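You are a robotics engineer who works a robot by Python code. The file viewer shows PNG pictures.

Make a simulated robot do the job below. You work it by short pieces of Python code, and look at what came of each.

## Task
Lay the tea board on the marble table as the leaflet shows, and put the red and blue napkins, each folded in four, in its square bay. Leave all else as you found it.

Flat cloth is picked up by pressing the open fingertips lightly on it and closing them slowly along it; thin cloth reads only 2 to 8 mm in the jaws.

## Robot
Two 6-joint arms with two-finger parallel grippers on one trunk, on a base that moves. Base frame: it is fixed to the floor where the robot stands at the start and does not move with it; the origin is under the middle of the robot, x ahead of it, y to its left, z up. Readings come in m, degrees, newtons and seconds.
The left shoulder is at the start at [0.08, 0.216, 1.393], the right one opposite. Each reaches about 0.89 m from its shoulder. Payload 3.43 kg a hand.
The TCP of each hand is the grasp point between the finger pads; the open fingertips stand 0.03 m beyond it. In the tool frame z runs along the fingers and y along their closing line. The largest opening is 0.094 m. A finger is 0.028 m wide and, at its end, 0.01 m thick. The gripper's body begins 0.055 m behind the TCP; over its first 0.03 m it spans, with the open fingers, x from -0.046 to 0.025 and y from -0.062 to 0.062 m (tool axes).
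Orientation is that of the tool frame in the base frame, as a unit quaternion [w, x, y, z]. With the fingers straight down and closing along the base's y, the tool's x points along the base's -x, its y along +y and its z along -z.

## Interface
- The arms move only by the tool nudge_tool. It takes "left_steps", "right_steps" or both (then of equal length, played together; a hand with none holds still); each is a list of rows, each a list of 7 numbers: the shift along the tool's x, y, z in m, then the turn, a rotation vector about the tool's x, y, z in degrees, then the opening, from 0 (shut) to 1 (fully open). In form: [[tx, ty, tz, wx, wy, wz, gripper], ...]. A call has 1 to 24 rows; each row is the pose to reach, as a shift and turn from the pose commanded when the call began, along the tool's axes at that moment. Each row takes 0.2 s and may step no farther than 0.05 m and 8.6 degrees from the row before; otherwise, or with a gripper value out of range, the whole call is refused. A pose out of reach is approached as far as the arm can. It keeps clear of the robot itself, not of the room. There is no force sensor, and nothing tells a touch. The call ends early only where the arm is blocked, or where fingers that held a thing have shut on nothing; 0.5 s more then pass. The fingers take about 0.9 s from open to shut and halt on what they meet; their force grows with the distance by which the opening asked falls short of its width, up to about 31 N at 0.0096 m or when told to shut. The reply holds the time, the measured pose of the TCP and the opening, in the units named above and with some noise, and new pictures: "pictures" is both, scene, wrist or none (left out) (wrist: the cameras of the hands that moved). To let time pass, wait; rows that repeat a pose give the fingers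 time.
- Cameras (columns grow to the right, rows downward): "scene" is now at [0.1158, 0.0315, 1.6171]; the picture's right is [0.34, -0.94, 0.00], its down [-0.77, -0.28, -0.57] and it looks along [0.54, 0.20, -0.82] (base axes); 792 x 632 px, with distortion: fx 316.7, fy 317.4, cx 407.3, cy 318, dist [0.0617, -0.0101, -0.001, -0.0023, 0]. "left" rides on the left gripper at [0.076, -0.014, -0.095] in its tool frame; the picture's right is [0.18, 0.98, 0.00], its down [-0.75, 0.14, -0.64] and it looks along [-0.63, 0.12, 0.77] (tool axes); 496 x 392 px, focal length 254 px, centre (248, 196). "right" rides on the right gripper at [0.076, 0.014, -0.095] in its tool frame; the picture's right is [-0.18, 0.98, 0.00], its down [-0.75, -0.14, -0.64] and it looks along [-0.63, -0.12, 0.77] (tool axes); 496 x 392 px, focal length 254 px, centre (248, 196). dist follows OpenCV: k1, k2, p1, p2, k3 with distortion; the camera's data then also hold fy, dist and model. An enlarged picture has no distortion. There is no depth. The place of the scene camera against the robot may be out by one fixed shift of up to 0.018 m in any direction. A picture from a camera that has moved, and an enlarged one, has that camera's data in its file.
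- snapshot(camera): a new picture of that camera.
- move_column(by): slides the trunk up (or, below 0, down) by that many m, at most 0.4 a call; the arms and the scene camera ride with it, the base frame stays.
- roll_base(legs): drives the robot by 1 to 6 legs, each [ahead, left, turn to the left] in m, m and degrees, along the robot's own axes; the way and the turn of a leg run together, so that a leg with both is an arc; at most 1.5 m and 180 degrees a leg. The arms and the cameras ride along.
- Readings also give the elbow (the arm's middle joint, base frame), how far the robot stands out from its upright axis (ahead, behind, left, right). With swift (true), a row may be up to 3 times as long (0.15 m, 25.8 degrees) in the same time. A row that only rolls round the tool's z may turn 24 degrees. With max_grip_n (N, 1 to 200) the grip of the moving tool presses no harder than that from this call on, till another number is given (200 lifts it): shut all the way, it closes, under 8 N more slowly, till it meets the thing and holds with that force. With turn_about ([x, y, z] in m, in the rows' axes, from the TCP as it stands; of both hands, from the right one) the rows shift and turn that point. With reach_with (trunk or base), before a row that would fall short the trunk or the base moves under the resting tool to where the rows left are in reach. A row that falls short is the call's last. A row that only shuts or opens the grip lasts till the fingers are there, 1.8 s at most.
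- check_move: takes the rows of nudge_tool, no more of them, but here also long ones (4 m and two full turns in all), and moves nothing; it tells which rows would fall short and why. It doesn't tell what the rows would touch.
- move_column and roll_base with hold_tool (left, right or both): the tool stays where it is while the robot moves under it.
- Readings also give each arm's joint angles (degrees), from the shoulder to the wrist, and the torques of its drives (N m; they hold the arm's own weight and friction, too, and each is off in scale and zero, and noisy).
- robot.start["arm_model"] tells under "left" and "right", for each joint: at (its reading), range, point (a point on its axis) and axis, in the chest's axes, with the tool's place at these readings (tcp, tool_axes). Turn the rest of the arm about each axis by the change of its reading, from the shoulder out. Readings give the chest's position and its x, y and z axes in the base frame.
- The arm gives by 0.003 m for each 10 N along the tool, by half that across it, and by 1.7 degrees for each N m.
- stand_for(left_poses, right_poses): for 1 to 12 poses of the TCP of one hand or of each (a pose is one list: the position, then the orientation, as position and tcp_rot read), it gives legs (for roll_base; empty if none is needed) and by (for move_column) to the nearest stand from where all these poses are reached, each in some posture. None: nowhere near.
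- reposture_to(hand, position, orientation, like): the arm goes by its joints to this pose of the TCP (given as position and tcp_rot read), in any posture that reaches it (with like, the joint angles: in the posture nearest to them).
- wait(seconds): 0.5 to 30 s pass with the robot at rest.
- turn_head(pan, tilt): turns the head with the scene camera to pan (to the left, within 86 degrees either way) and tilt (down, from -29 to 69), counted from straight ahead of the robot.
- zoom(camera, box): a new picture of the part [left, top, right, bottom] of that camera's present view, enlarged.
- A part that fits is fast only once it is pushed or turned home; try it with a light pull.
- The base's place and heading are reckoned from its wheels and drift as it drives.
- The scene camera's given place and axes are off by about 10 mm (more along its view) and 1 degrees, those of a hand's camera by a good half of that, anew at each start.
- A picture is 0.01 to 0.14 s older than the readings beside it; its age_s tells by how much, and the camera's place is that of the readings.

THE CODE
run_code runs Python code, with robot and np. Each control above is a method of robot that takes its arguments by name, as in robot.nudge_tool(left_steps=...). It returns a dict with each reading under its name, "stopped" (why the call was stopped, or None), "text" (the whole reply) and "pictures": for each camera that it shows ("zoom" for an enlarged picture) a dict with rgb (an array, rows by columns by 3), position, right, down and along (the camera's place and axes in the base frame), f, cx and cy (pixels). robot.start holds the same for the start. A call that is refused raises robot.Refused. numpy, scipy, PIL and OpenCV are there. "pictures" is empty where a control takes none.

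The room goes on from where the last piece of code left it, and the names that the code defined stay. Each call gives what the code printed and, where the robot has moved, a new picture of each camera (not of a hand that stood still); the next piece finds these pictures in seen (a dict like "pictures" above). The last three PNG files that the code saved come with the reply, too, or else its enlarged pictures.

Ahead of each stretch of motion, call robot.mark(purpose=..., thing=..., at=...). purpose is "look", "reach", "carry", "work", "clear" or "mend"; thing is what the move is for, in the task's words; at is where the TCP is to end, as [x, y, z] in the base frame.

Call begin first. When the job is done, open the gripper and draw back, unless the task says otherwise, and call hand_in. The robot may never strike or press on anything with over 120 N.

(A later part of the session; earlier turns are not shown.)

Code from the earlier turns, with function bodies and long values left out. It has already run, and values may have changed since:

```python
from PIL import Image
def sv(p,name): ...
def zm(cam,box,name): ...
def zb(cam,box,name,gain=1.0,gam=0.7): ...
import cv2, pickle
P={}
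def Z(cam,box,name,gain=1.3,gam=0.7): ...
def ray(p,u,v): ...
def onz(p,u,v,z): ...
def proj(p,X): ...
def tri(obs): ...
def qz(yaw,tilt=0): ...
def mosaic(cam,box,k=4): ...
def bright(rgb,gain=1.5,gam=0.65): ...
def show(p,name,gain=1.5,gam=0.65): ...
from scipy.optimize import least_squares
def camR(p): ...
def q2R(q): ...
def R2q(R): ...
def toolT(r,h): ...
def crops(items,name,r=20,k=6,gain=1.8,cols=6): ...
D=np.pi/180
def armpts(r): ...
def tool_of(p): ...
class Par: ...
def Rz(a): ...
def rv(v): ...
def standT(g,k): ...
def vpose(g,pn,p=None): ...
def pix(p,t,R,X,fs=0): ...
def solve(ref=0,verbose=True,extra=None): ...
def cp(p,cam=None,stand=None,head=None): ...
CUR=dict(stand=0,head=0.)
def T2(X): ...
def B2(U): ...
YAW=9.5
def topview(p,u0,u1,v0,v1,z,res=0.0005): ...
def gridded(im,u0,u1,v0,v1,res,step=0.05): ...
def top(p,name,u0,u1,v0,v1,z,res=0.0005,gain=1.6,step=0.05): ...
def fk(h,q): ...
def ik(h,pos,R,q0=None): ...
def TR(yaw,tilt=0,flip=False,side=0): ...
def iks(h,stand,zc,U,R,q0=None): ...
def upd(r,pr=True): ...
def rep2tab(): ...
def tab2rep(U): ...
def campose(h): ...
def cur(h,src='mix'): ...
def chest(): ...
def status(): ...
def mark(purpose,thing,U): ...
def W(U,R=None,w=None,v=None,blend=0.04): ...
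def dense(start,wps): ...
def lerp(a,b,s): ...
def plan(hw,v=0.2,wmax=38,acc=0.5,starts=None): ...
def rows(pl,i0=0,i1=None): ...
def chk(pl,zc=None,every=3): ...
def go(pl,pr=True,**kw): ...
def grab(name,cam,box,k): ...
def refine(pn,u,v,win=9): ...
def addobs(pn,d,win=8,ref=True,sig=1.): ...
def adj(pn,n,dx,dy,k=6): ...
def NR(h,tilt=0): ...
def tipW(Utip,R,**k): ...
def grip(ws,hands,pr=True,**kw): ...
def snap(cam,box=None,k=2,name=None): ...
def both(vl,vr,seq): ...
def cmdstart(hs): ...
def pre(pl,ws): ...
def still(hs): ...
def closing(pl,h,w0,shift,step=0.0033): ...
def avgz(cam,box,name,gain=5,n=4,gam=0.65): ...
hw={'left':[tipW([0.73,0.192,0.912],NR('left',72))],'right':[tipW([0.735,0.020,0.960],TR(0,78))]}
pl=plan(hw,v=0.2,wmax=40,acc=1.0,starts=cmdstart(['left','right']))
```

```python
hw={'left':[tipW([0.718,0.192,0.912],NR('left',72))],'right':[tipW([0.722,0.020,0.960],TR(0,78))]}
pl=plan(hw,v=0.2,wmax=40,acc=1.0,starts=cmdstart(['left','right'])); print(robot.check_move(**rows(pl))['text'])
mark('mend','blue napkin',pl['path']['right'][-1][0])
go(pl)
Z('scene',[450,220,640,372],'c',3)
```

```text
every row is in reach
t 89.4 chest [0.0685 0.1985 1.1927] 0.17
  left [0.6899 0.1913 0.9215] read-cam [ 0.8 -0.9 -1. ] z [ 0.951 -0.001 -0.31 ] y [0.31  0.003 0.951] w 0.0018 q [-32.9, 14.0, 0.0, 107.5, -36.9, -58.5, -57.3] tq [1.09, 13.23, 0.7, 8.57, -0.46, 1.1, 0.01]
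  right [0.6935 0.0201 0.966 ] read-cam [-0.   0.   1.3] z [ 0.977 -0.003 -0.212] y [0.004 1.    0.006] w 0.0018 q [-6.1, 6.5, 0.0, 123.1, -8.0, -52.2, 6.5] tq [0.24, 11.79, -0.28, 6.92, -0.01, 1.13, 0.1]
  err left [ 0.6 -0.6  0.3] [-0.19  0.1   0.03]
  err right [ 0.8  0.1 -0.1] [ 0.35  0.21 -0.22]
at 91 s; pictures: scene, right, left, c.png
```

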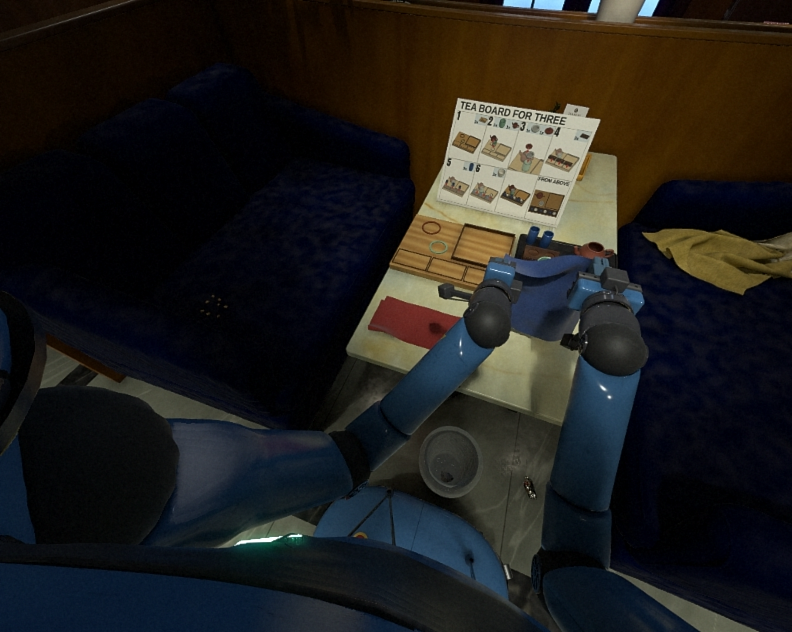

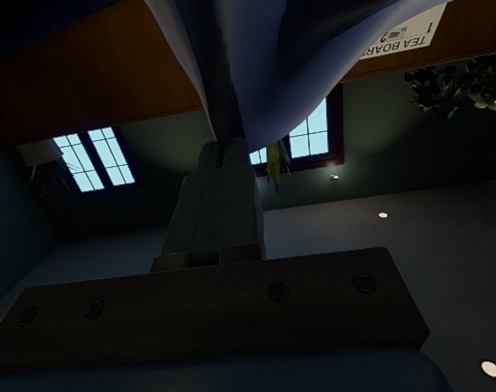

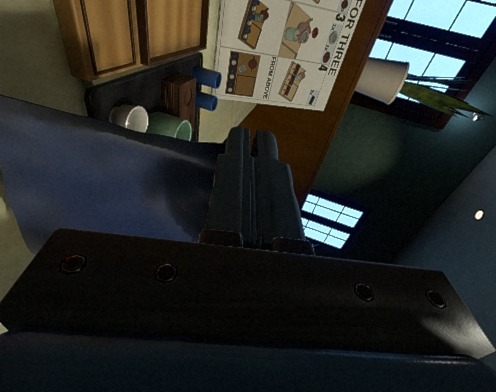

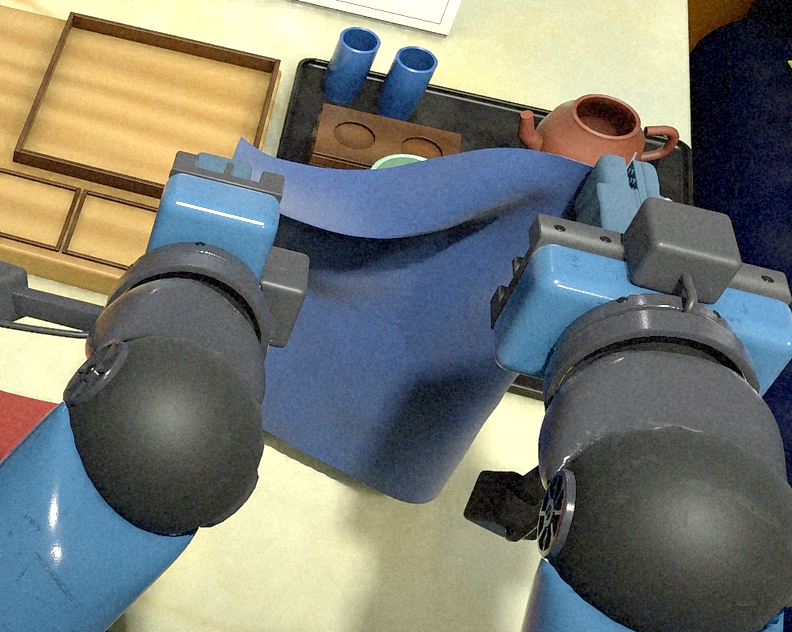

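```python
hw={'left':[tipW([0.688,0.192,0.888],NR('left',66),blend=0.03),tipW([0.595,0.192,0.79],NR('left',45))],
    'right':[tipW([0.69,0.018,0.936],TR(0,71),blend=0.03),tipW([0.595,0.015,0.838],TR(0,50))]}
pl=plan(hw,v=0.09,acc=0.3,starts=cmdstart(['left','right'])); chk(pl)
mark('mend','blue napkin',pl['path']['right'][-1][0])
go(pl)
s=snap('scene',[440,290,620,420],5); l=snap('left',[100,0,400,260],3)
a=top(l,None,0.52,0.77,-0.12,0.25,0.701,0.00035,4,0.025); b=top(s,None,0.52,0.77,-0.12,0.25,0.701,0.00035,3,0.025)
Image.fromarray(np.vstack([a,b])).save('t1.png')
```

```text
left 11 rows
   2 [0.659 0.192 0.898] [-35, 11, 0, 111, -34, -66, -58] 0.0 elbow [0.235 0.355 0.844]
   5 [0.622 0.192 0.86 ] [-36, 8, 0, 114, -31, -73, -58] 0.0 elbow [0.217 0.364 0.839]
   8 [0.585 0.192 0.823] [-38, 5, 0, 115, -27, -80, -57] 0.0 elbow [0.201 0.372 0.835]
   10 [0.574 0.192 0.811] [-39, 4, 0, 115, -26, -82, -57] 0.0 elbow [0.197 0.375 0.834]
right 11 rows
   2 [0.66  0.018 0.943] [-6, 3, 0, 128, -7, -60, 5] 0.0 elbow [ 0.203 -0.011  0.833]
   5 [0.622 0.017 0.906] [-6, -2, 0, 131, -6, -68, 5] 0.0 elbow [ 0.175 -0.014  0.829]
   8 [0.584 0.015 0.869] [-7, -6, 0, 134, -6, -75, 6] 0.0 elbow [ 0.148 -0.017  0.829]
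   10 [0.572 0.015 0.857] [-7, -7, 0, 134, -5, -77, 6] 0.0 elbow [ 0.14  -0.018  0.829]
every row is in reach
t 97.1 chest [0.0683 0.1985 1.1927] 0.18
  left [0.5744 0.192  0.8111] read-cam [ 0.8 -0.9 -0.8] z [ 0.706  0.001 -0.708] y [0.708 0.    0.706] w 0.0018 q [-38.4, 4.4, 0.0, 114.6, -26.2, -81.8, -57.0] tq [1.65, 9.87, 0.93, 8.75, -0.39, 0.97, 0.07]
  right [0.5726 0.0158 0.8574] read-cam [-0.1 -0.2  1.3] z [ 0.765 -0.001 -0.644] y [0.007 1.    0.006] w 0.0018 q [-6.9, -6.9, 0.0, 134.0, -5.7, -77.6, 6.2] tq [0.1, 7.55, -0.3, 6.66, -0.04, 0.73, 0.04]
  err left [ 0.6  0.  -0.1] [0.01 0.09 0.04]
  err right [0.6 0.8 0.1] [ 0.35  0.09 -0.4 ]
at 97 s; pictures: scene, right, left, t1.png
```

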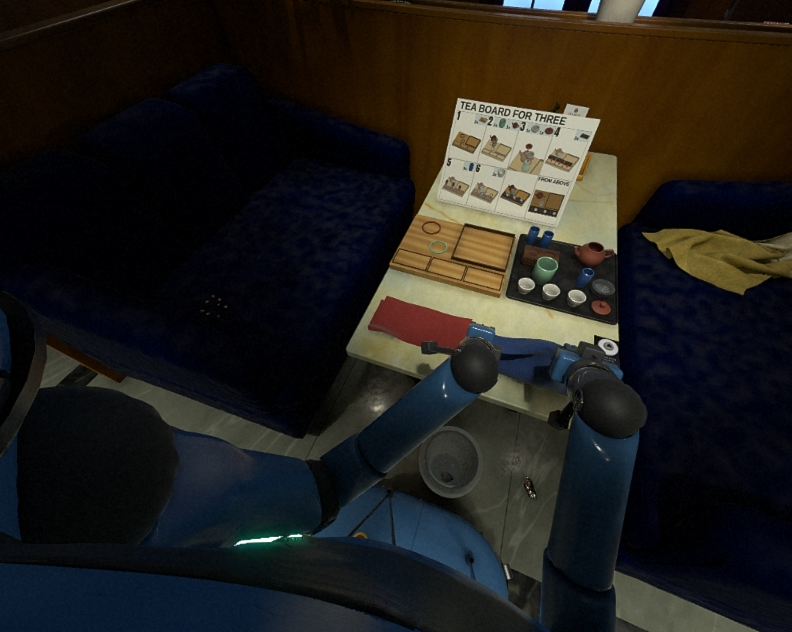

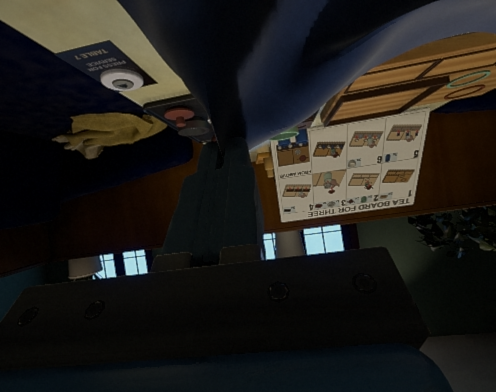

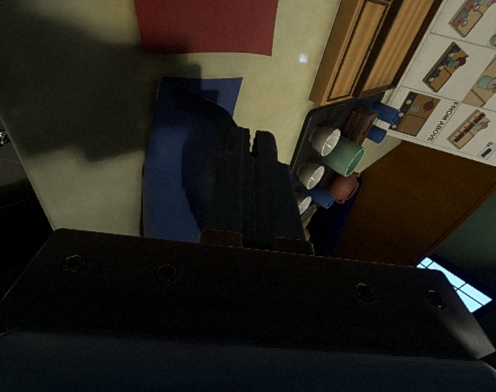

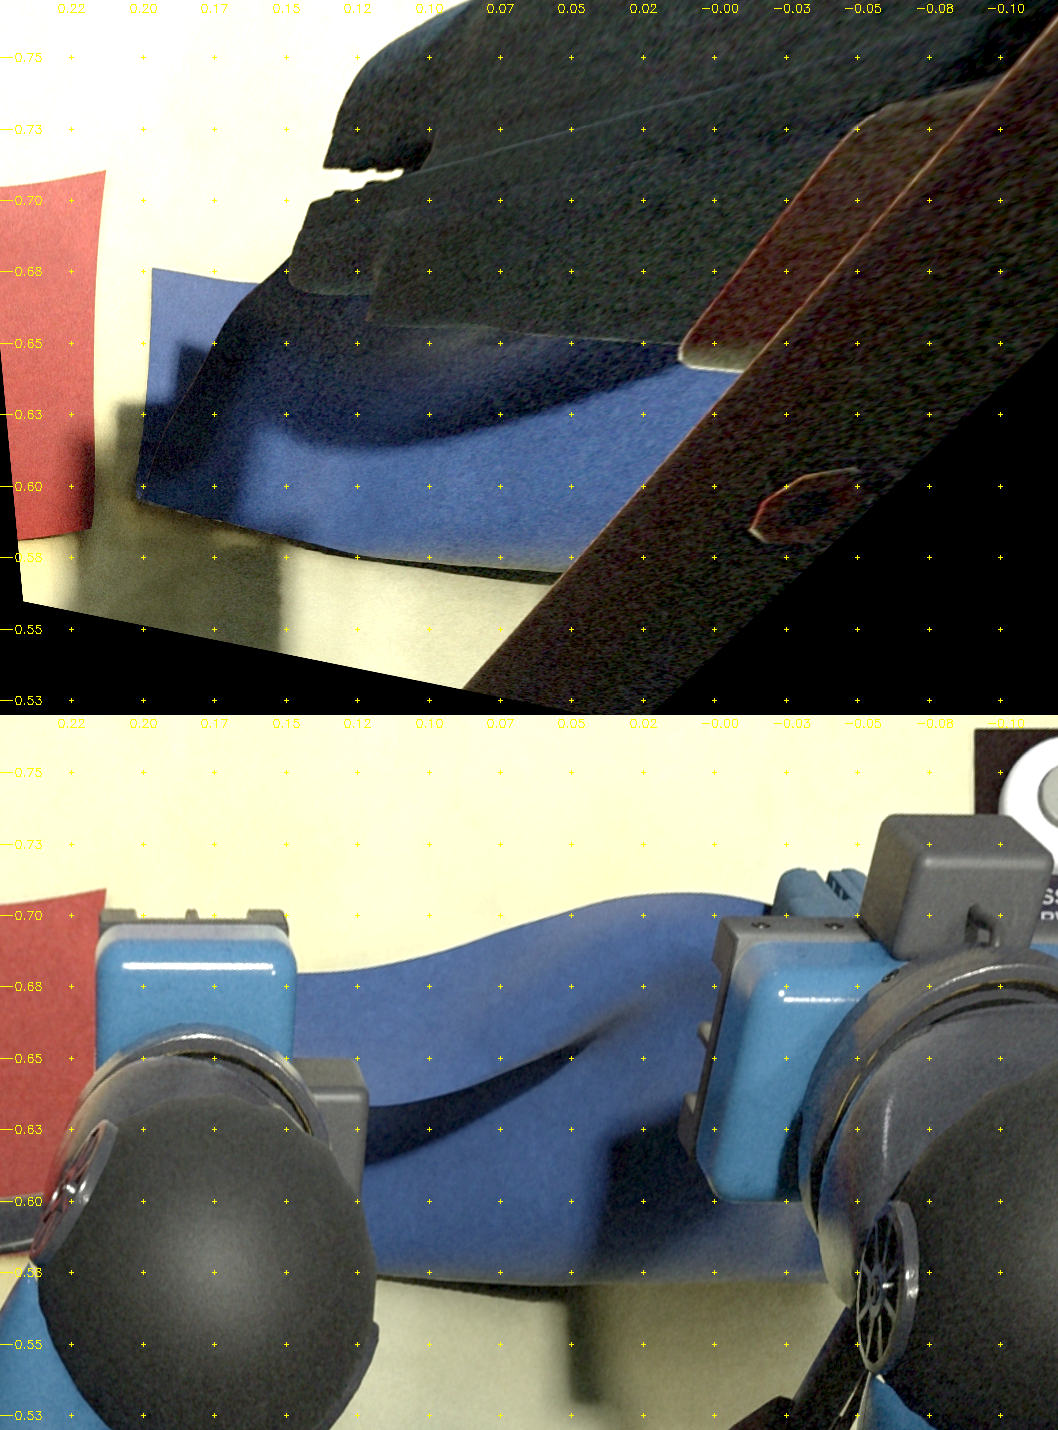

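```python
avgz('right',[40,0,340,237],'a',8); avgz('scene',[470,310,630,438],'c',4); avgz('left',[110,50,330,224],'b',8);
```

```text
at 97 s; pictures: a.png, c.png, b.png
```

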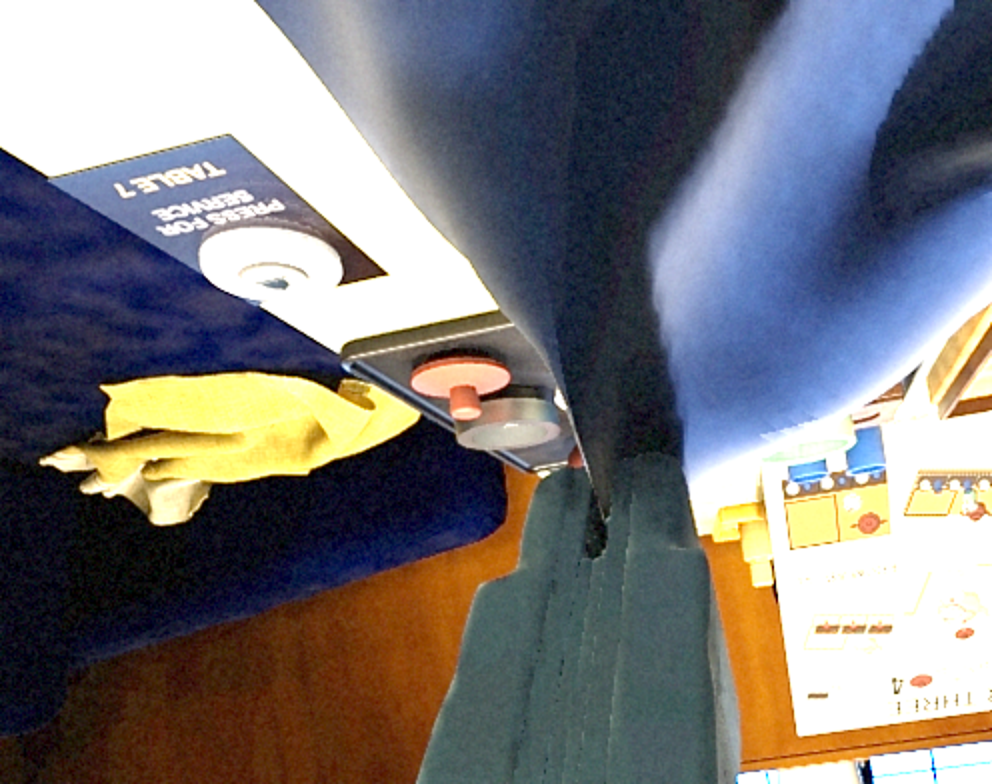

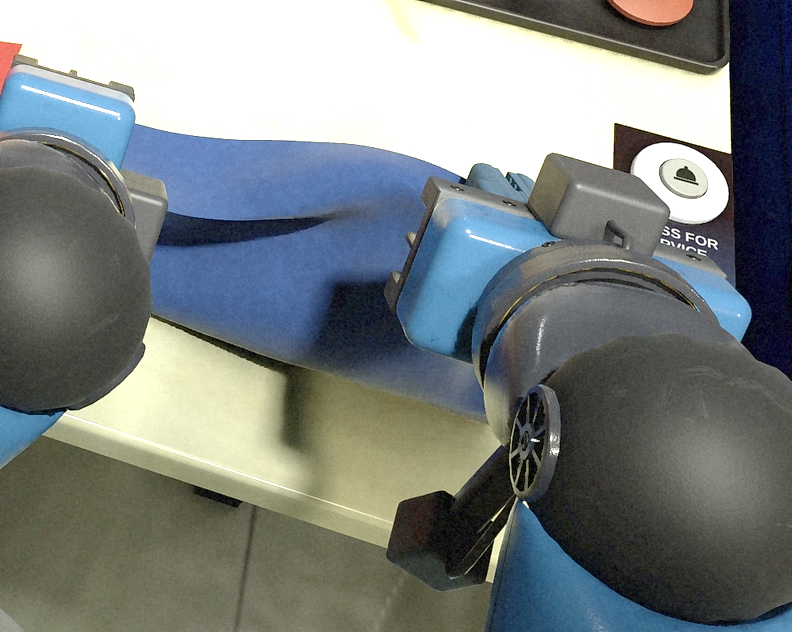

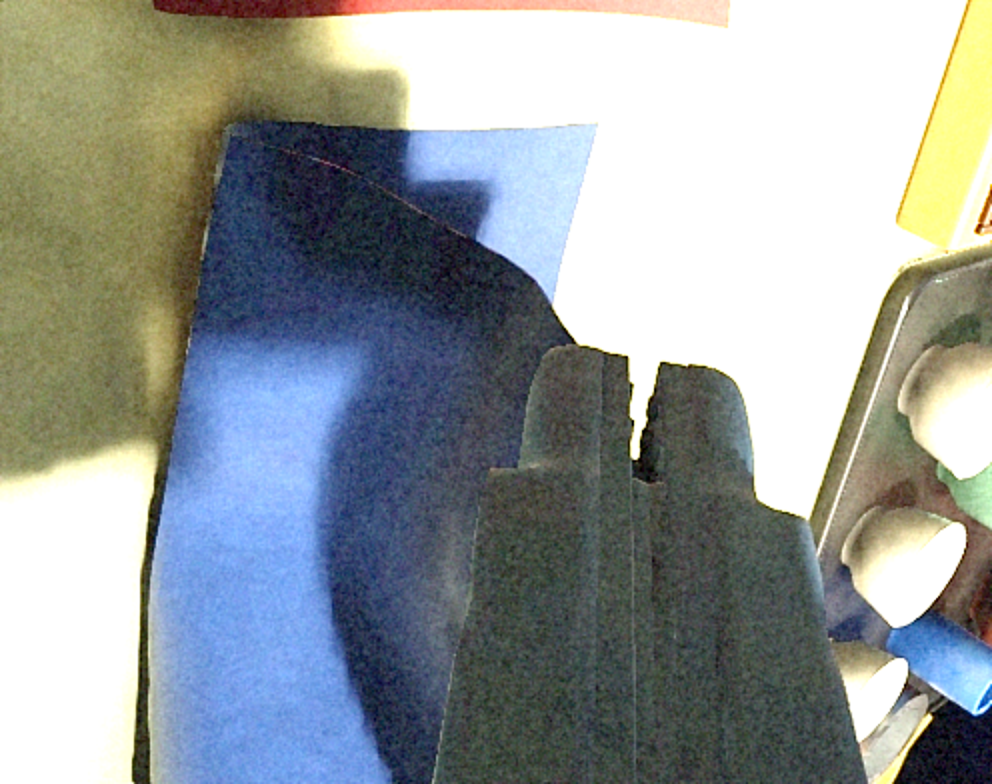

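```python
pa=cp('a'); print([T2(onz(pa,u/2,v/2,0.701)).round(3) for u,v in [(258,2),(365,134),(232,134)]])
hw={'left':[tipW([0.553,0.196,0.757],NR('left',32),blend=0.015),tipW([0.588,0.199,0.748],NR('left',14),blend=0.02),tipW([0.612,0.200,0.713],NR('left',0))],
    'right':[tipW([0.553,0.015,0.812],TR(0,40),blend=0.015),tipW([0.622,0.014,0.785],TR(0,18),blend=0.03),tipW([0.666,0.014,0.713],TR(0,0))]}
pl=plan(hw,v=0.09,acc=0.3,starts=cmdstart(['left','right'])); chk(pl)
```

```text
[array([ 0.633, -0.056,  0.701]), array([ 0.683, -0.057,  0.701]), array([ 0.671, -0.09 ,  0.701])]
left 14 rows
   2 [0.544 0.195 0.788] [-38, 4, 0, 115, -20, -91, -58] 0.0 elbow [0.196 0.376 0.834]
   5 [0.564 0.198 0.779] [-32, 12, 0, 107, -11, -102, -62] 0.0 elbow [0.242 0.355 0.846]
   8 [0.589 0.199 0.769] [-28, 20, 0, 97, -5, -107, -64] 0.0 elbow [0.285 0.341 0.864]
   11 [0.607 0.2   0.749] [-26, 25, 0, 85, -1, -108, -65] 0.0 elbow [0.317 0.334 0.881]
   13 [0.612 0.2   0.743] [-25, 27, 0, 81, 0, -108, -65] 0.0 elbow [0.327 0.331 0.887]
right 14 rows
   2 [0.542 0.015 0.839] [-7, -8, 0, 136, -5, -86, 6] 0.0 elbow [ 0.133 -0.019  0.829]
   5 [0.583 0.014 0.822] [-5, 6, 0, 123, -2, -102, 4] 0.0 elbow [ 0.222 -0.01   0.836]
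   8 [0.626 0.014 0.796] [-4, 17, 0, 105, -1, -109, 4] 0.0 elbow [ 0.29  -0.007  0.857]
   11 [0.657 0.014 0.755] [-3, 25, 0, 86, 0, -108, 3] 0.0 elbow [ 0.337 -0.005  0.881]
   13 [0.666 0.014 0.743] [-3, 28, 0, 79, 0, -107, 3] 0.0 elbow [ 0.352 -0.005  0.891]
every row is in reach
at 97 s; pictures: scene
```

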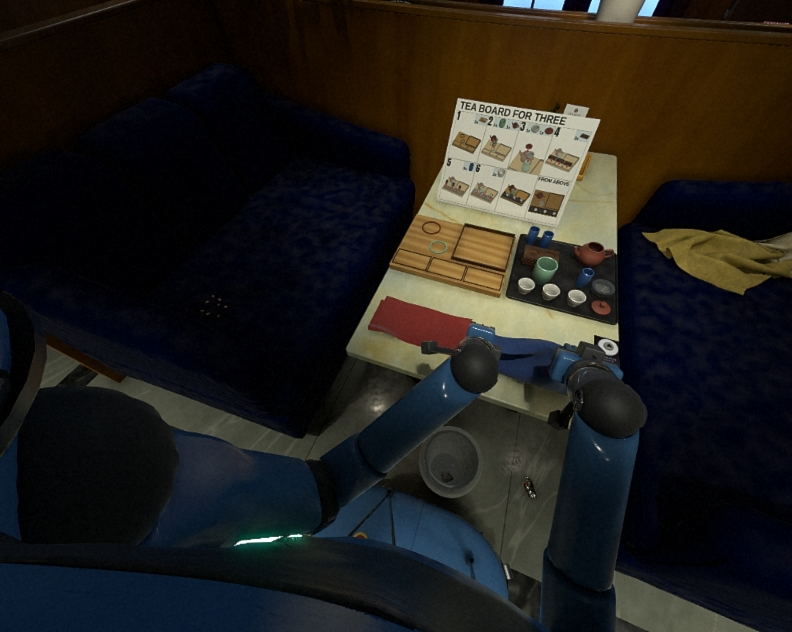

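```python
mark('mend','blue napkin',pl['path']['right'][-1][0])
go(pl)
s=snap('scene',[440,290,620,420],5); l=snap('left',[0,0,496,260],3); r_=snap('right',[0,0,496,260],3)
a=top(l,None,0.52,0.72,-0.12,0.25,0.703,0.0004,4,0.025); b=top(s,None,0.52,0.72,-0.12,0.25,0.703,0.0004,3,0.025); c=top(r_,None,0.52,0.72,-0.12,0.25,0.703,0.0004,3,0.025)
Image.fromarray(np.vstack([a,b,c])).save('t1.png')
```

```text
t 100.3 chest [0.0682 0.1986 1.1927] 0.17
  left [0.6123 0.2009 0.7436] read-cam [ 0.9 -0.8 -0.9] z [ 0.004 -0.002 -1.   ] y [ 1.    -0.     0.004] w 0.0018 q [-24.9, 27.1, 0.0, 80.5, 0.0, -107.4, -65.5] tq [0.86, 16.06, 0.89, 8.69, -0.02, 0.14, 0.07]
  right [0.6667 0.0144 0.7435] read-cam [ 0.1 -0.1  1.3] z [-0.001  0.003 -1.   ] y [-0.001  1.     0.003] w 0.0018 q [-3.2, 28.4, 0.0, 78.8, 0.2, -107.2, 3.4] tq [-0.18, 17.96, -0.3, 7.02, 0.01, -0.05, 0.09]
  err left [0.3 0.9 0.6] [-0.1  -0.21 -0.02]
  err right [0.7 0.4 0.5] [0.18 0.03 0.03]
at 100 s; pictures: scene, right, left, t1.png
```

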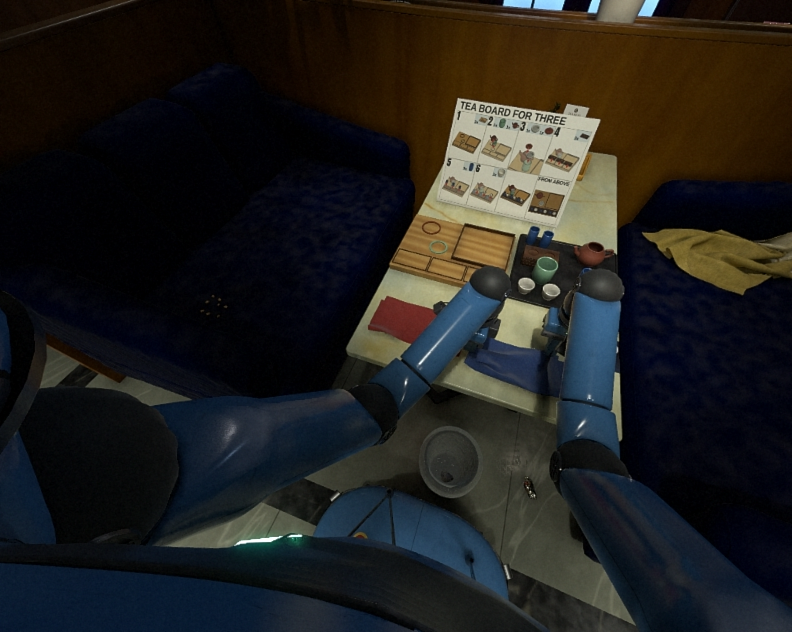

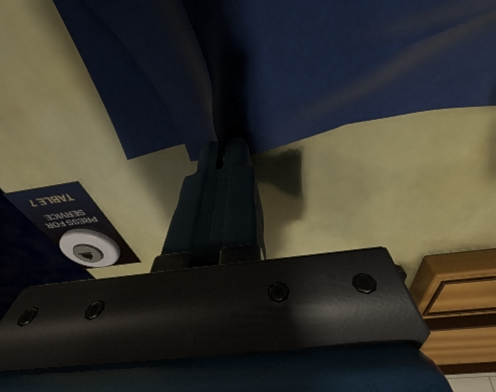

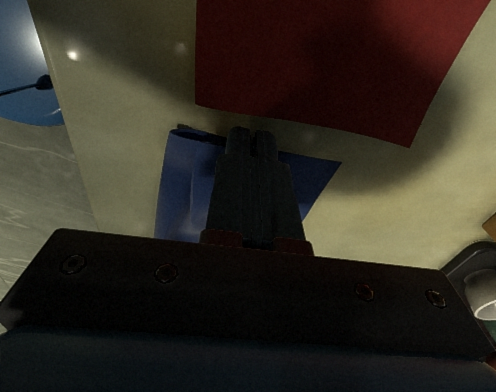

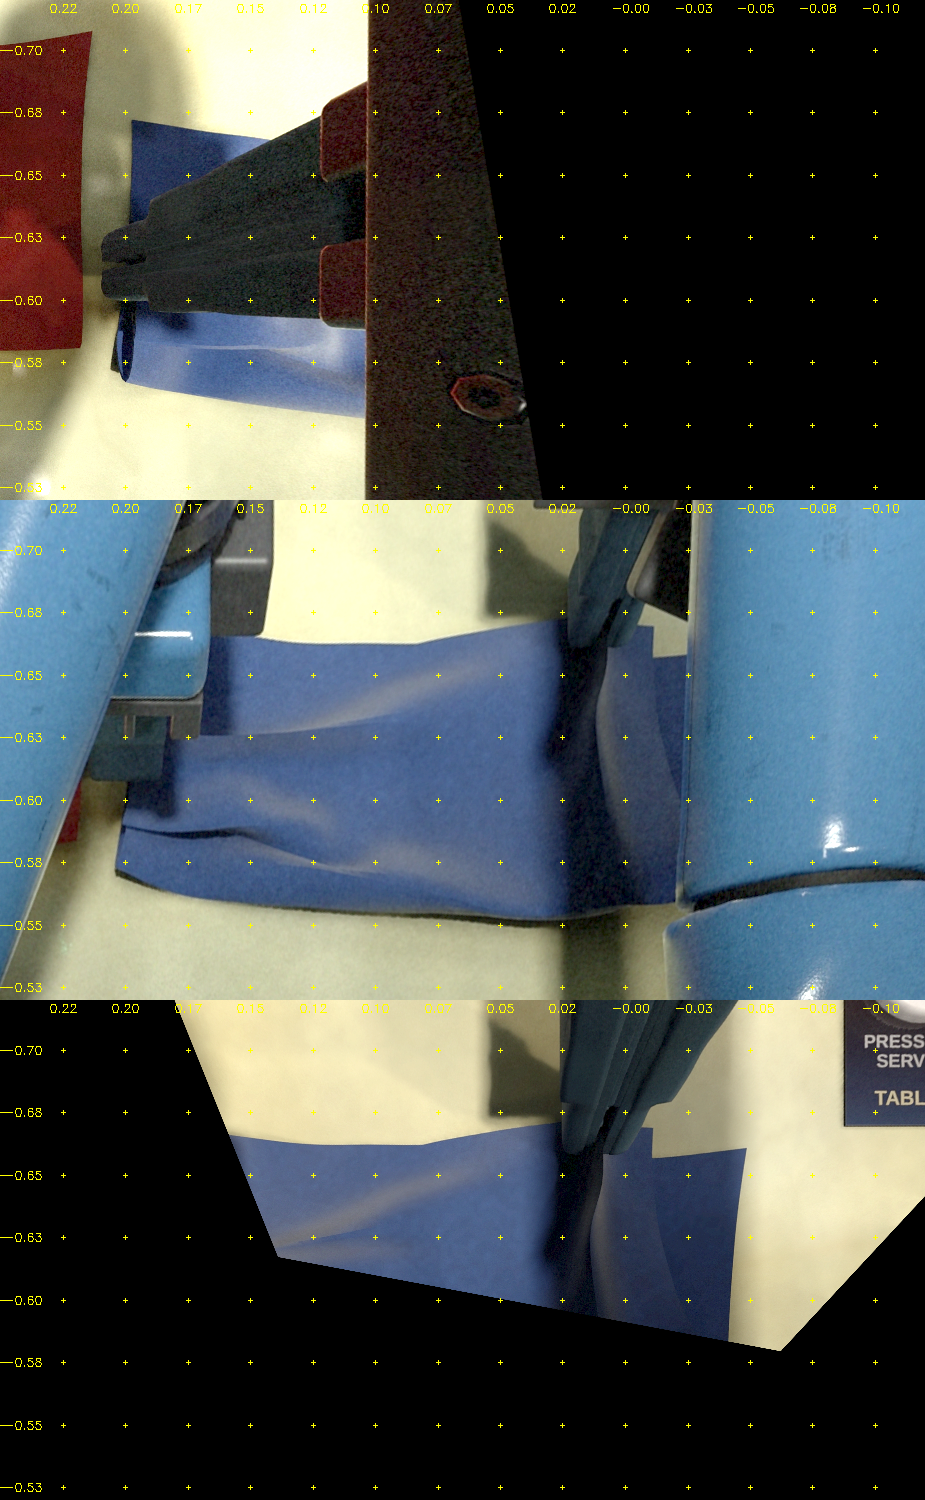

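```python
hw={'left':[tipW([0.585,0.199,0.745],NR('left',12),blend=0.02),tipW([0.512,0.198,0.742],NR('left',32),blend=0.006),tipW([0.562,0.199,0.736],NR('left',14),blend=0.02),tipW([0.603,0.200,0.714],NR('left',0))],
    'right':[tipW([0.635,0.014,0.775],TR(0,14),blend=0.02),tipW([0.552,0.014,0.785],TR(0,36),blend=0.006),tipW([0.612,0.014,0.762],TR(0,15),blend=0.02),tipW([0.659,0.014,0.714],TR(0,0))]}
pl=plan(hw,v=0.11,acc=0.35,starts=cmdstart(['left','right'])); chk(pl)
mark('mend','blue napkin',pl['path']['right'][-1][0])
go(pl)
def three(z=0.703):
    s=snap('scene',[440,290,620,420],5); l=snap('left',[0,0,496,260],3); r_=snap('right',[0,0,496,260],3)
    a=top(l,None,0.52,0.72,-0.12,0.25,z,0.0004,4,0.025); b=top(s,None,0.52,0.72,-0.12,0.25,z,0.0004,3,0.025); c=top(r_,None,0.52,0.72,-0.12,0.25,z,0.0004,3,0.025)
    Image.fromarray(np.vstack([a,b,c])).save('t1.png')
three()
```

```text
left 16 rows
   2 [0.59  0.199 0.763] [-28, 21, 0, 94, -4, -108, -64] 0.0 elbow [0.293 0.339 0.867]
   5 [0.542 0.199 0.771] [-34, 9, 0, 110, -12, -101, -60] 0.0 elbow [0.223 0.363 0.84 ]
   8 [0.511 0.198 0.767] [-39, 2, 0, 116, -17, -96, -56] 0.0 elbow [0.185 0.384 0.832]
   11 [0.562 0.199 0.762] [-30, 15, 0, 102, -6, -106, -62] 0.0 elbow [0.26  0.349 0.853]
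   14 [0.6   0.2   0.745] [-26, 25, 0, 84, 0, -109, -65] 0.0 elbow [0.315 0.334 0.88 ]
   15 [0.603 0.2   0.744] [-25, 26, 0, 83, 0, -109, -65] 0.0 elbow [0.32  0.333 0.883]
right 16 rows
   2 [0.641 0.014 0.783] [-4, 21, 0, 97, -1, -109, 4] 0.0 elbow [ 0.312 -0.006  0.867]
   5 [0.586 0.014 0.806] [-5, 6, 0, 120, -2, -102, 4] 0.0 elbow [ 0.225 -0.01   0.837]
   8 [0.552 0.014 0.805] [-6, -3, 0, 128, -3, -95, 5] 0.0 elbow [ 0.168 -0.015  0.829]
   11 [0.612 0.014 0.783] [-4, 15, 0, 106, -1, -108, 4] 0.0 elbow [ 0.276 -0.007  0.852]
   14 [0.655 0.014 0.747] [-3, 26, 0, 83, 0, -108, 3] 0.0 elbow [ 0.34  -0.005  0.883]
   15 [0.659 0.014 0.744] [-3, 27, 0, 81, 0, -108, 3] 0.0 elbow [ 0.346 -0.005  0.887]
every row is in reach
t 103.8 chest [0.0682 0.1985 1.1927] 0.18
  left [0.6032 0.2009 0.7443] read-cam [ 0.9 -0.7 -0.8] z [-0.001  0.    -1.   ] y [ 1.    -0.    -0.001] w 0.0018 q [-25.3, 25.9, 0.0, 82.6, 0.0, -108.5, -65.1] tq [1.09, 15.65, 1.09, 8.59, -0.03, 0.14, 0.12]
  right [0.6593 0.0144 0.7439] read-cam [ 0.2 -0.1  1.2] z [-0.001  0.001 -1.   ] y [0.005 1.    0.001] w 0.0018 q [-3.3, 27.2, 0.0, 80.8, 0.1, -108.1, 3.8] tq [-0.41, 17.73, -0.25, 6.89, -0.01, -0.01, 0.1]
  err left [0.2 0.9 0.3] [ 0.02  0.03 -0.02]
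  err right [ 0.3  0.4 -0.1] [ 0.05  0.05 -0.31]
at 104 s; pictures: scene, right, left, t1.png
```

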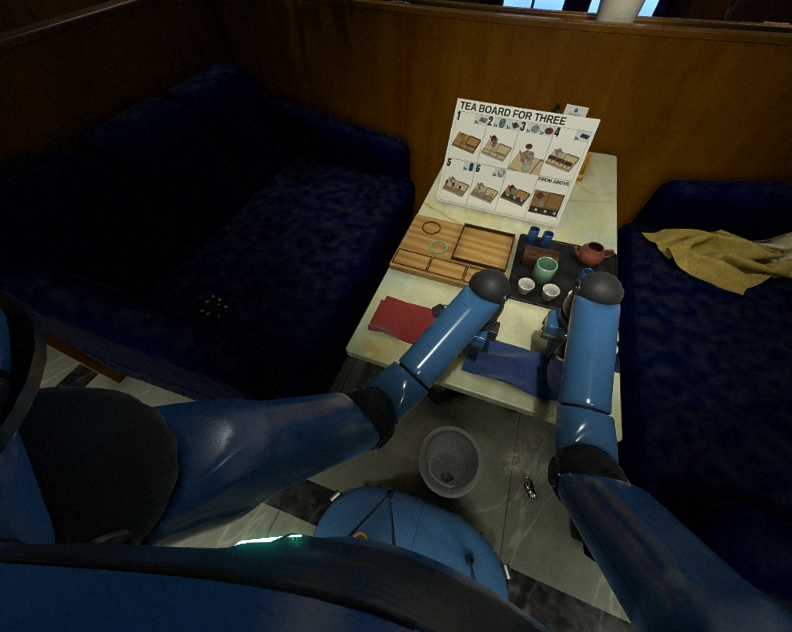

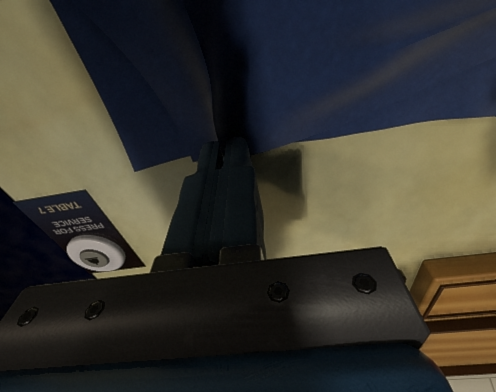

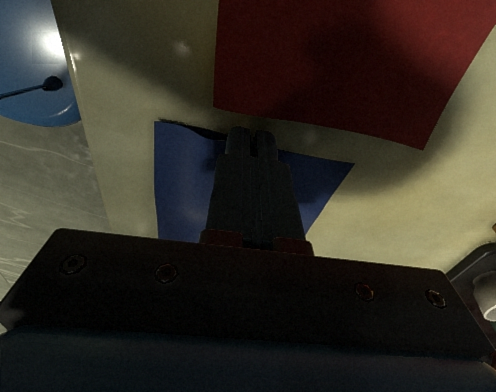

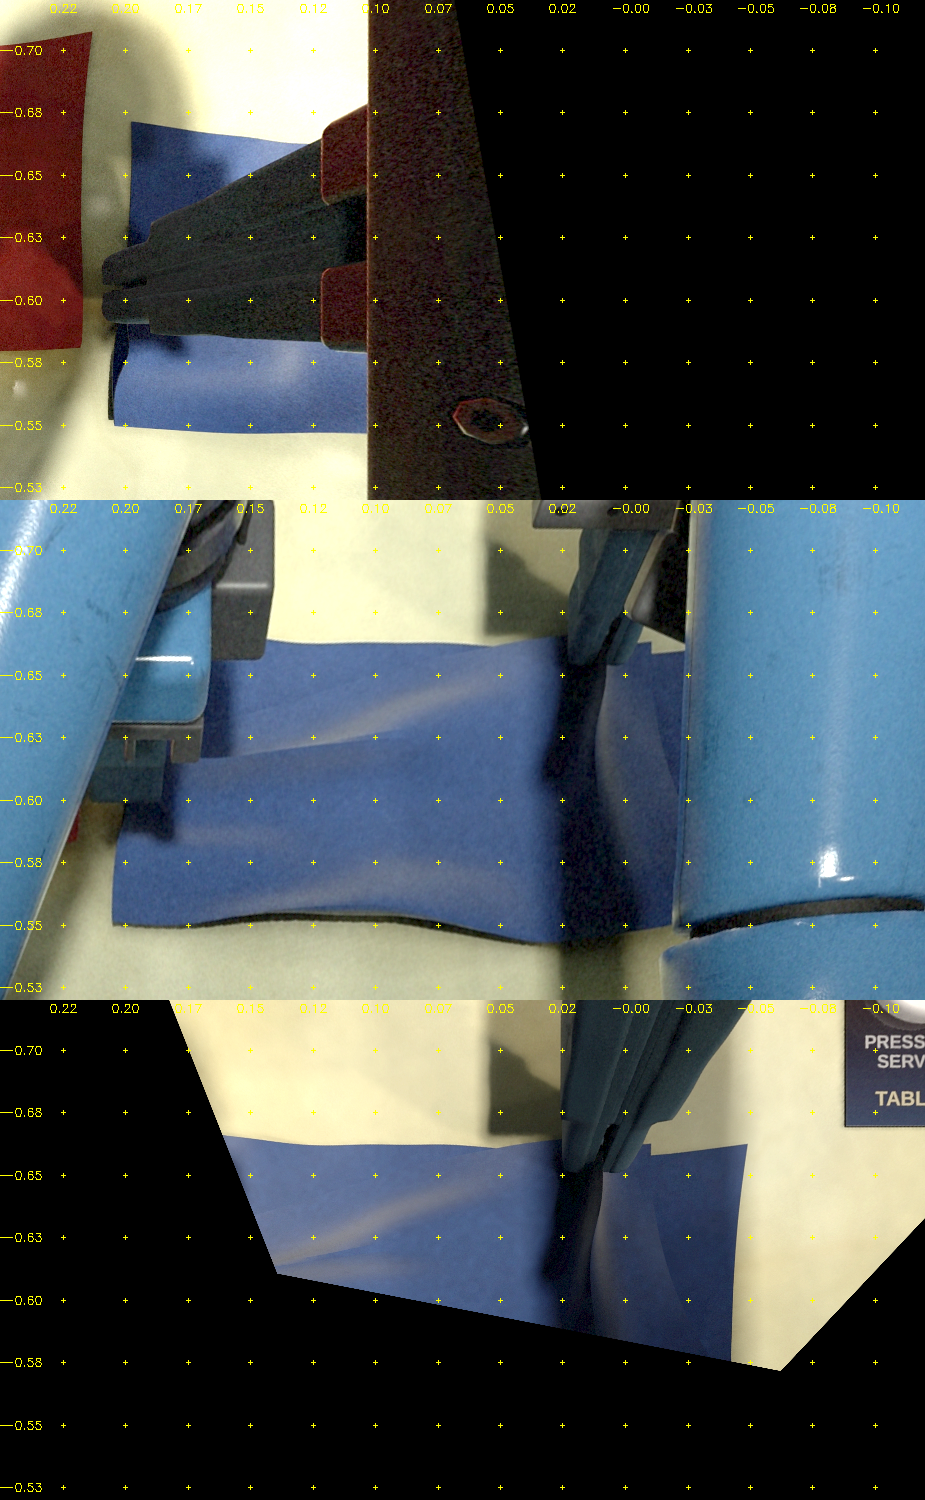

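```python
pl=still(['left','right'])
for h,sh,w1 in (('left',[0.028,0,0.002],0.06),('right',[0,-0.03,0.002],0.064)):
    t,R,_=pl['path'][h][0]
    pl['path'][h]=[(t+np.array(sh)*a,R,w1*b) for a,b in ((0.06,0.34),(0.36,0.68),(0.7,1),(1,1))]
mark('clear','blue napkin',pl['path']['right'][-1][0])
go(pl); three()
```

```text
t 105.0 chest [0.0684 0.1983 1.1927] 0.18
  left [0.6314 0.2003 0.7461] read-cam [ 0.9 -0.8 -0.8] z [-0.002  0.001 -1.   ] y [ 1.    -0.    -0.002] w 0.0605 q [-24.1, 30.3, 0.0, 75.6, 0.0, -106.1, -66.3] tq [0.88, 16.81, 0.87, 9.01, -0.05, 0.19, 0.08]
  right [ 0.6594 -0.016   0.7457] read-cam [ 0.2 -0.2  1.4] z [-0.002  0.003 -1.   ] y [0.006 1.    0.003] w 0.0644 q [0.2, 27.1, 0.0, 81.4, 0.2, -108.5, 0.4] tq [-0.48, 18.51, -0.27, 6.46, -0.07, -0.08, 0.07]
  err left [0.4 0.3 0.1] [ 0.05  0.09 -0.01]
  err right [ 0.4 -0.  -0.3] [ 0.19  0.1  -0.32]
at 105 s; pictures: scene, right, left, t1.png
```

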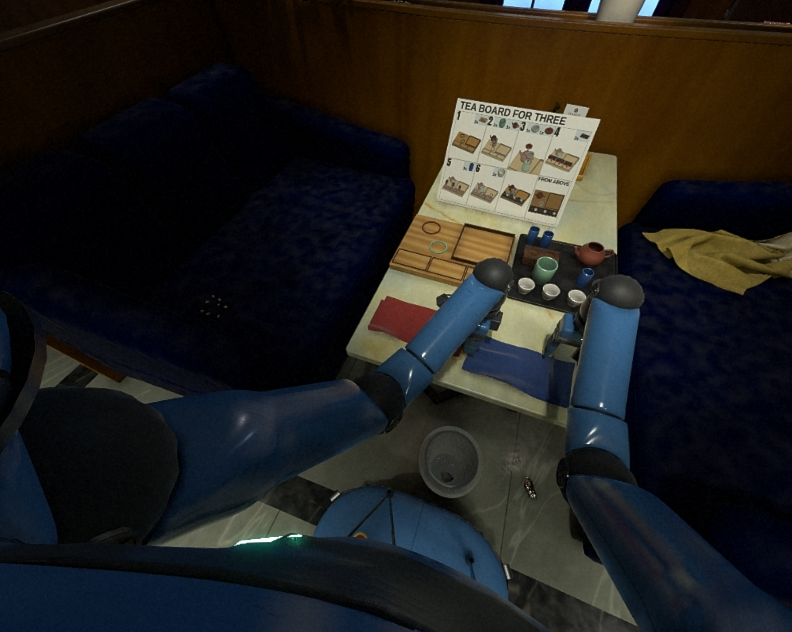

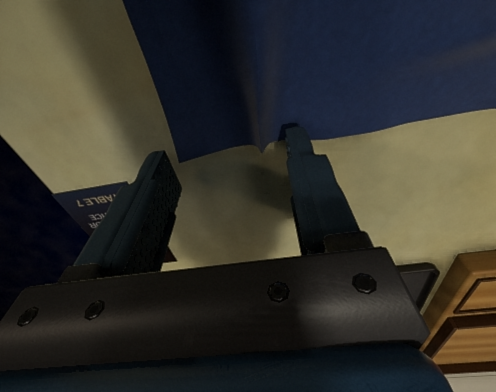

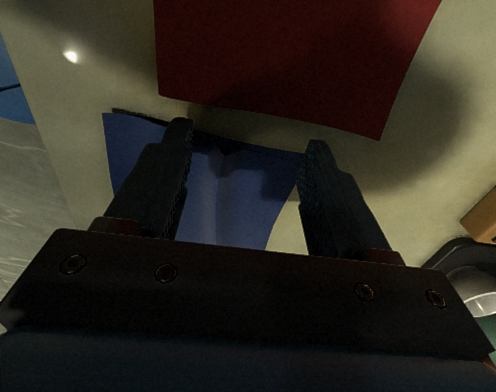

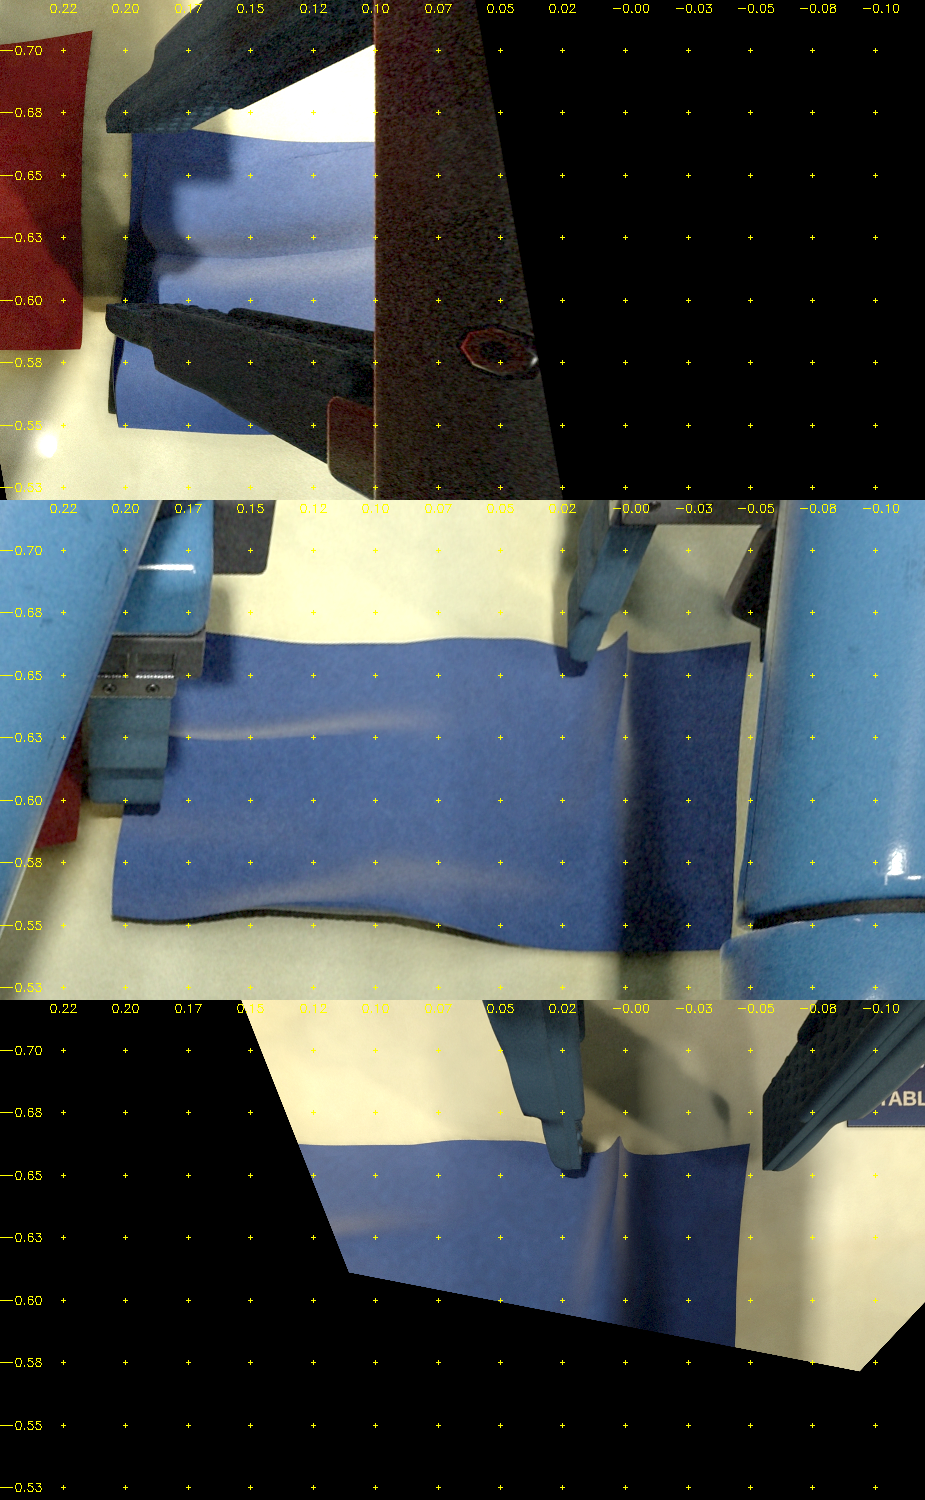

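```python
from scipy.ndimage import map_coordinates
def circ(c,n=72,a0=0,a1=360):
    a=np.linspace(a0,a1,n,endpoint=(a1-a0<360))*D
    return np.c_[c[0]+c[3]*np.cos(a),c[1]+c[3]*np.sin(a),np.full(n,c[2])]@Rz(YAW*D).T
_cache={}
def smooth(pn):
    key=(pn,id(P[pn]['rgb']))
    if key not in _cache: _cache[key]=cv2.GaussianBlur(((P[pn]['rgb']/255.)**0.6*255).astype(np.float32),(0,0),0.9)
    return _cache[key]
def edgepts(pn,px,nrm,rng):
    im=smooth(pn); s=np.arange(-rng,rng+.01,0.25); X=px[:,None,:]+s[None,:,None]*nrm[:,None,:]
    tan=np.c_[-nrm[:,1],nrm[:,0]]; prof=0
    for k in (-2,-1,0,1,2):
        Y=X+k*tan[:,None,:]; prof=prof+np.stack([map_coordinates(im[...,c],[Y[...,1],Y[...,0]],order=1,mode='nearest') for c in range(3)],-1)/5
    g=np.linalg.norm(np.gradient(prof,axis=1),axis=-1); j=g.argmax(1)
    ok=(j>0)&(j<len(s)-1)&(px[:,0]>3)&(px[:,1]>3)&(px[:,0]<im.shape[1]-4)&(px[:,1]<im.shape[0]-4)
    return px+s[j][:,None]*nrm,g.max(1)*4,ok
def fitcirc(c,views,rng=(0.002,0.001,0.0006),fix={},arcs={},gmin=2.0,pr=True,name=''):
    c=np.array(c,float)
    for k,v in fix.items(): c[k]=v
    free=[k for k in range(4) if k not in fix]; C={v:cp(v) for v in views}
    for rg in rng:
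        data=[]
        for v in views:
            p=C[v]; a0,a1=arcs.get(v,(0,360)); X=circ(c,72,a0,a1); px=proj(p,X); c2=c.copy(); 
            t=proj(p,circ(c,72,a0+1,a1+1))-px; t/=np.linalg.norm(t,axis=1)[:,None]; n=np.c_[t[:,1],-t[:,0]]
            sc=p['f']/((X.mean(0)-p['position'])@p['along'])
            e,g,ok=edgepts(v,px,n,max(rg*sc,1.5)); ok&=g>gmin; data.append((p,a0,a1,e,n,ok,sc))
        def res(x,split=False):
            cc=c.copy(); cc[free]=x
            r=[(((proj(p,circ(cc,72,a0,a1))-e)*n).sum(1)/sc*1000)[ok] for p,a0,a1,e,n,ok,sc in data]
            return r if split else np.concatenate(r)
        s=least_squares(res,c[free],loss='cauchy',f_scale=0.25,x_scale=0.001); c[free]=s.x
    if pr: print(name,c.round(4),[(len(r),round(float(np.median(np.abs(r))),2)) for r in res(s.x,True) if len(r)])
    return c
def overlay(pn,curves,centre,half,size=400,gain=1.8):
    p=cp(pn); X=B2(centre); u,v=proj(p,X)[0]; sc=p['f']/((X-p['position'])@p['along']); k=size/(2*half*sc)
    M=np.array([[k,0,size/2-k*u],[0,k,size/2-k*v]]); im=cv2.warpAffine(bright(p['rgb'],gain),M,(size,size),flags=cv2.INTER_CUBIC)
    for X in curves:
        for x,y in proj(p,X)*k+M[:,2]:
            if 0<=x<size-1 and 0<=y<size-1: im[int(round(y)),int(round(x))]=(255,255,0)
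    cv2.putText(im,pn,(3,14),0,0.45,(255,255,0),1); return im
def sheet(rows_,name): 
    w=max(len(r) for r in rows_)
    Image.fromarray(np.vstack([np.hstack(r+[np.zeros_like(r[0])]*(w-len(r))) for r in rows_])).save(name+'.png')
SV=['S0m','S1m','S3m','S5m']
G={}
init=dict(b1=(1.062,0.108,0.755,0.0145),b2=(1.053,0.066,0.755,0.0145),b3=(0.930,-0.049,0.755,0.0145),green=(0.915,0.059,0.764,0.0275),pot=(1.033,-0.064,0.757,0.021),
 w1=(0.855,0.098,0.733,0.022),w2=(0.854,0.032,0.733,0.022),w3=(0.854,-0.033,0.733,0.022),strainer=(0.923,-0.102,0.722,0.029),lid=(0.854,-0.102,0.712,0.0235),ringR=(1.004,0.422,0.722,0.0305),ringG=(0.923,0.374,0.722,0.0275))
rows_=[]
for n,c in init.items():
    vs=[v for v in SV if not(v=='S1m' and n in('green','w1','w2'))]
    G[n]=fitcirc(c,vs,rng=(0.0015,0.001,0.0006),name=n)
    rows_.append([overlay(v,[circ(G[n])],G[n][:3]-[0,0,0.01],0.045,250) for v in ('S0m','S5m')])
sheet([sum(rows_[i:i+3],[]) for i in range(0,12,3)],'c1')
```

```text
b1 [1.0647 0.1083 0.7531 0.0136] [(62, 0.27), (58, 0.18), (53, 0.23), (61, 0.23)]
b2 [1.0556 0.0667 0.7537 0.0136] [(58, 0.22), (63, 0.32), (48, 0.23), (60, 0.29)]
b3 [ 0.9311 -0.0488  0.7537  0.015 ] [(71, 0.02), (70, 0.02), (67, 0.01), (71, 0.02)]
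green [0.9147 0.0591 0.7641 0.0264] [(58, 0.2), (57, 0.25), (58, 0.28)]
pot [ 1.0322 -0.0634  0.7586  0.0212] [(55, 0.16), (55, 0.19), (55, 0.21), (55, 0.18)]
w1 [0.8523 0.0994 0.7338 0.0221] [(72, 0.0), (72, 0.17), (72, 0.12)]
w2 [0.8525 0.0333 0.7337 0.0221] [(72, 0.02), (72, 0.02), (72, 0.01)]
w3 [ 0.8528 -0.0327  0.7335  0.0221] [(72, 0.01), (72, 0.13), (72, 0.17), (72, 0.01)]
strainer [ 0.9181 -0.1007  0.7254  0.029 ] [(72, 0.01), (72, 0.01), (72, 0.17), (72, 0.01)]
lid [ 0.8529 -0.1008  0.7135  0.0236] [(72, 0.02), (72, 0.12), (69, 0.17), (70, 0.02)]
ringR [1.003  0.422  0.7228 0.032 ] [(68, 0.31), (64, 0.16), (70, 0.39), (65, 0.31)]
ringG [0.9226 0.3746 0.7245 0.028 ] [(72, 0.02), (72, 0.01), (72, 0.18), (72, 0.15)]
at 105 s; pictures: c1.png
```

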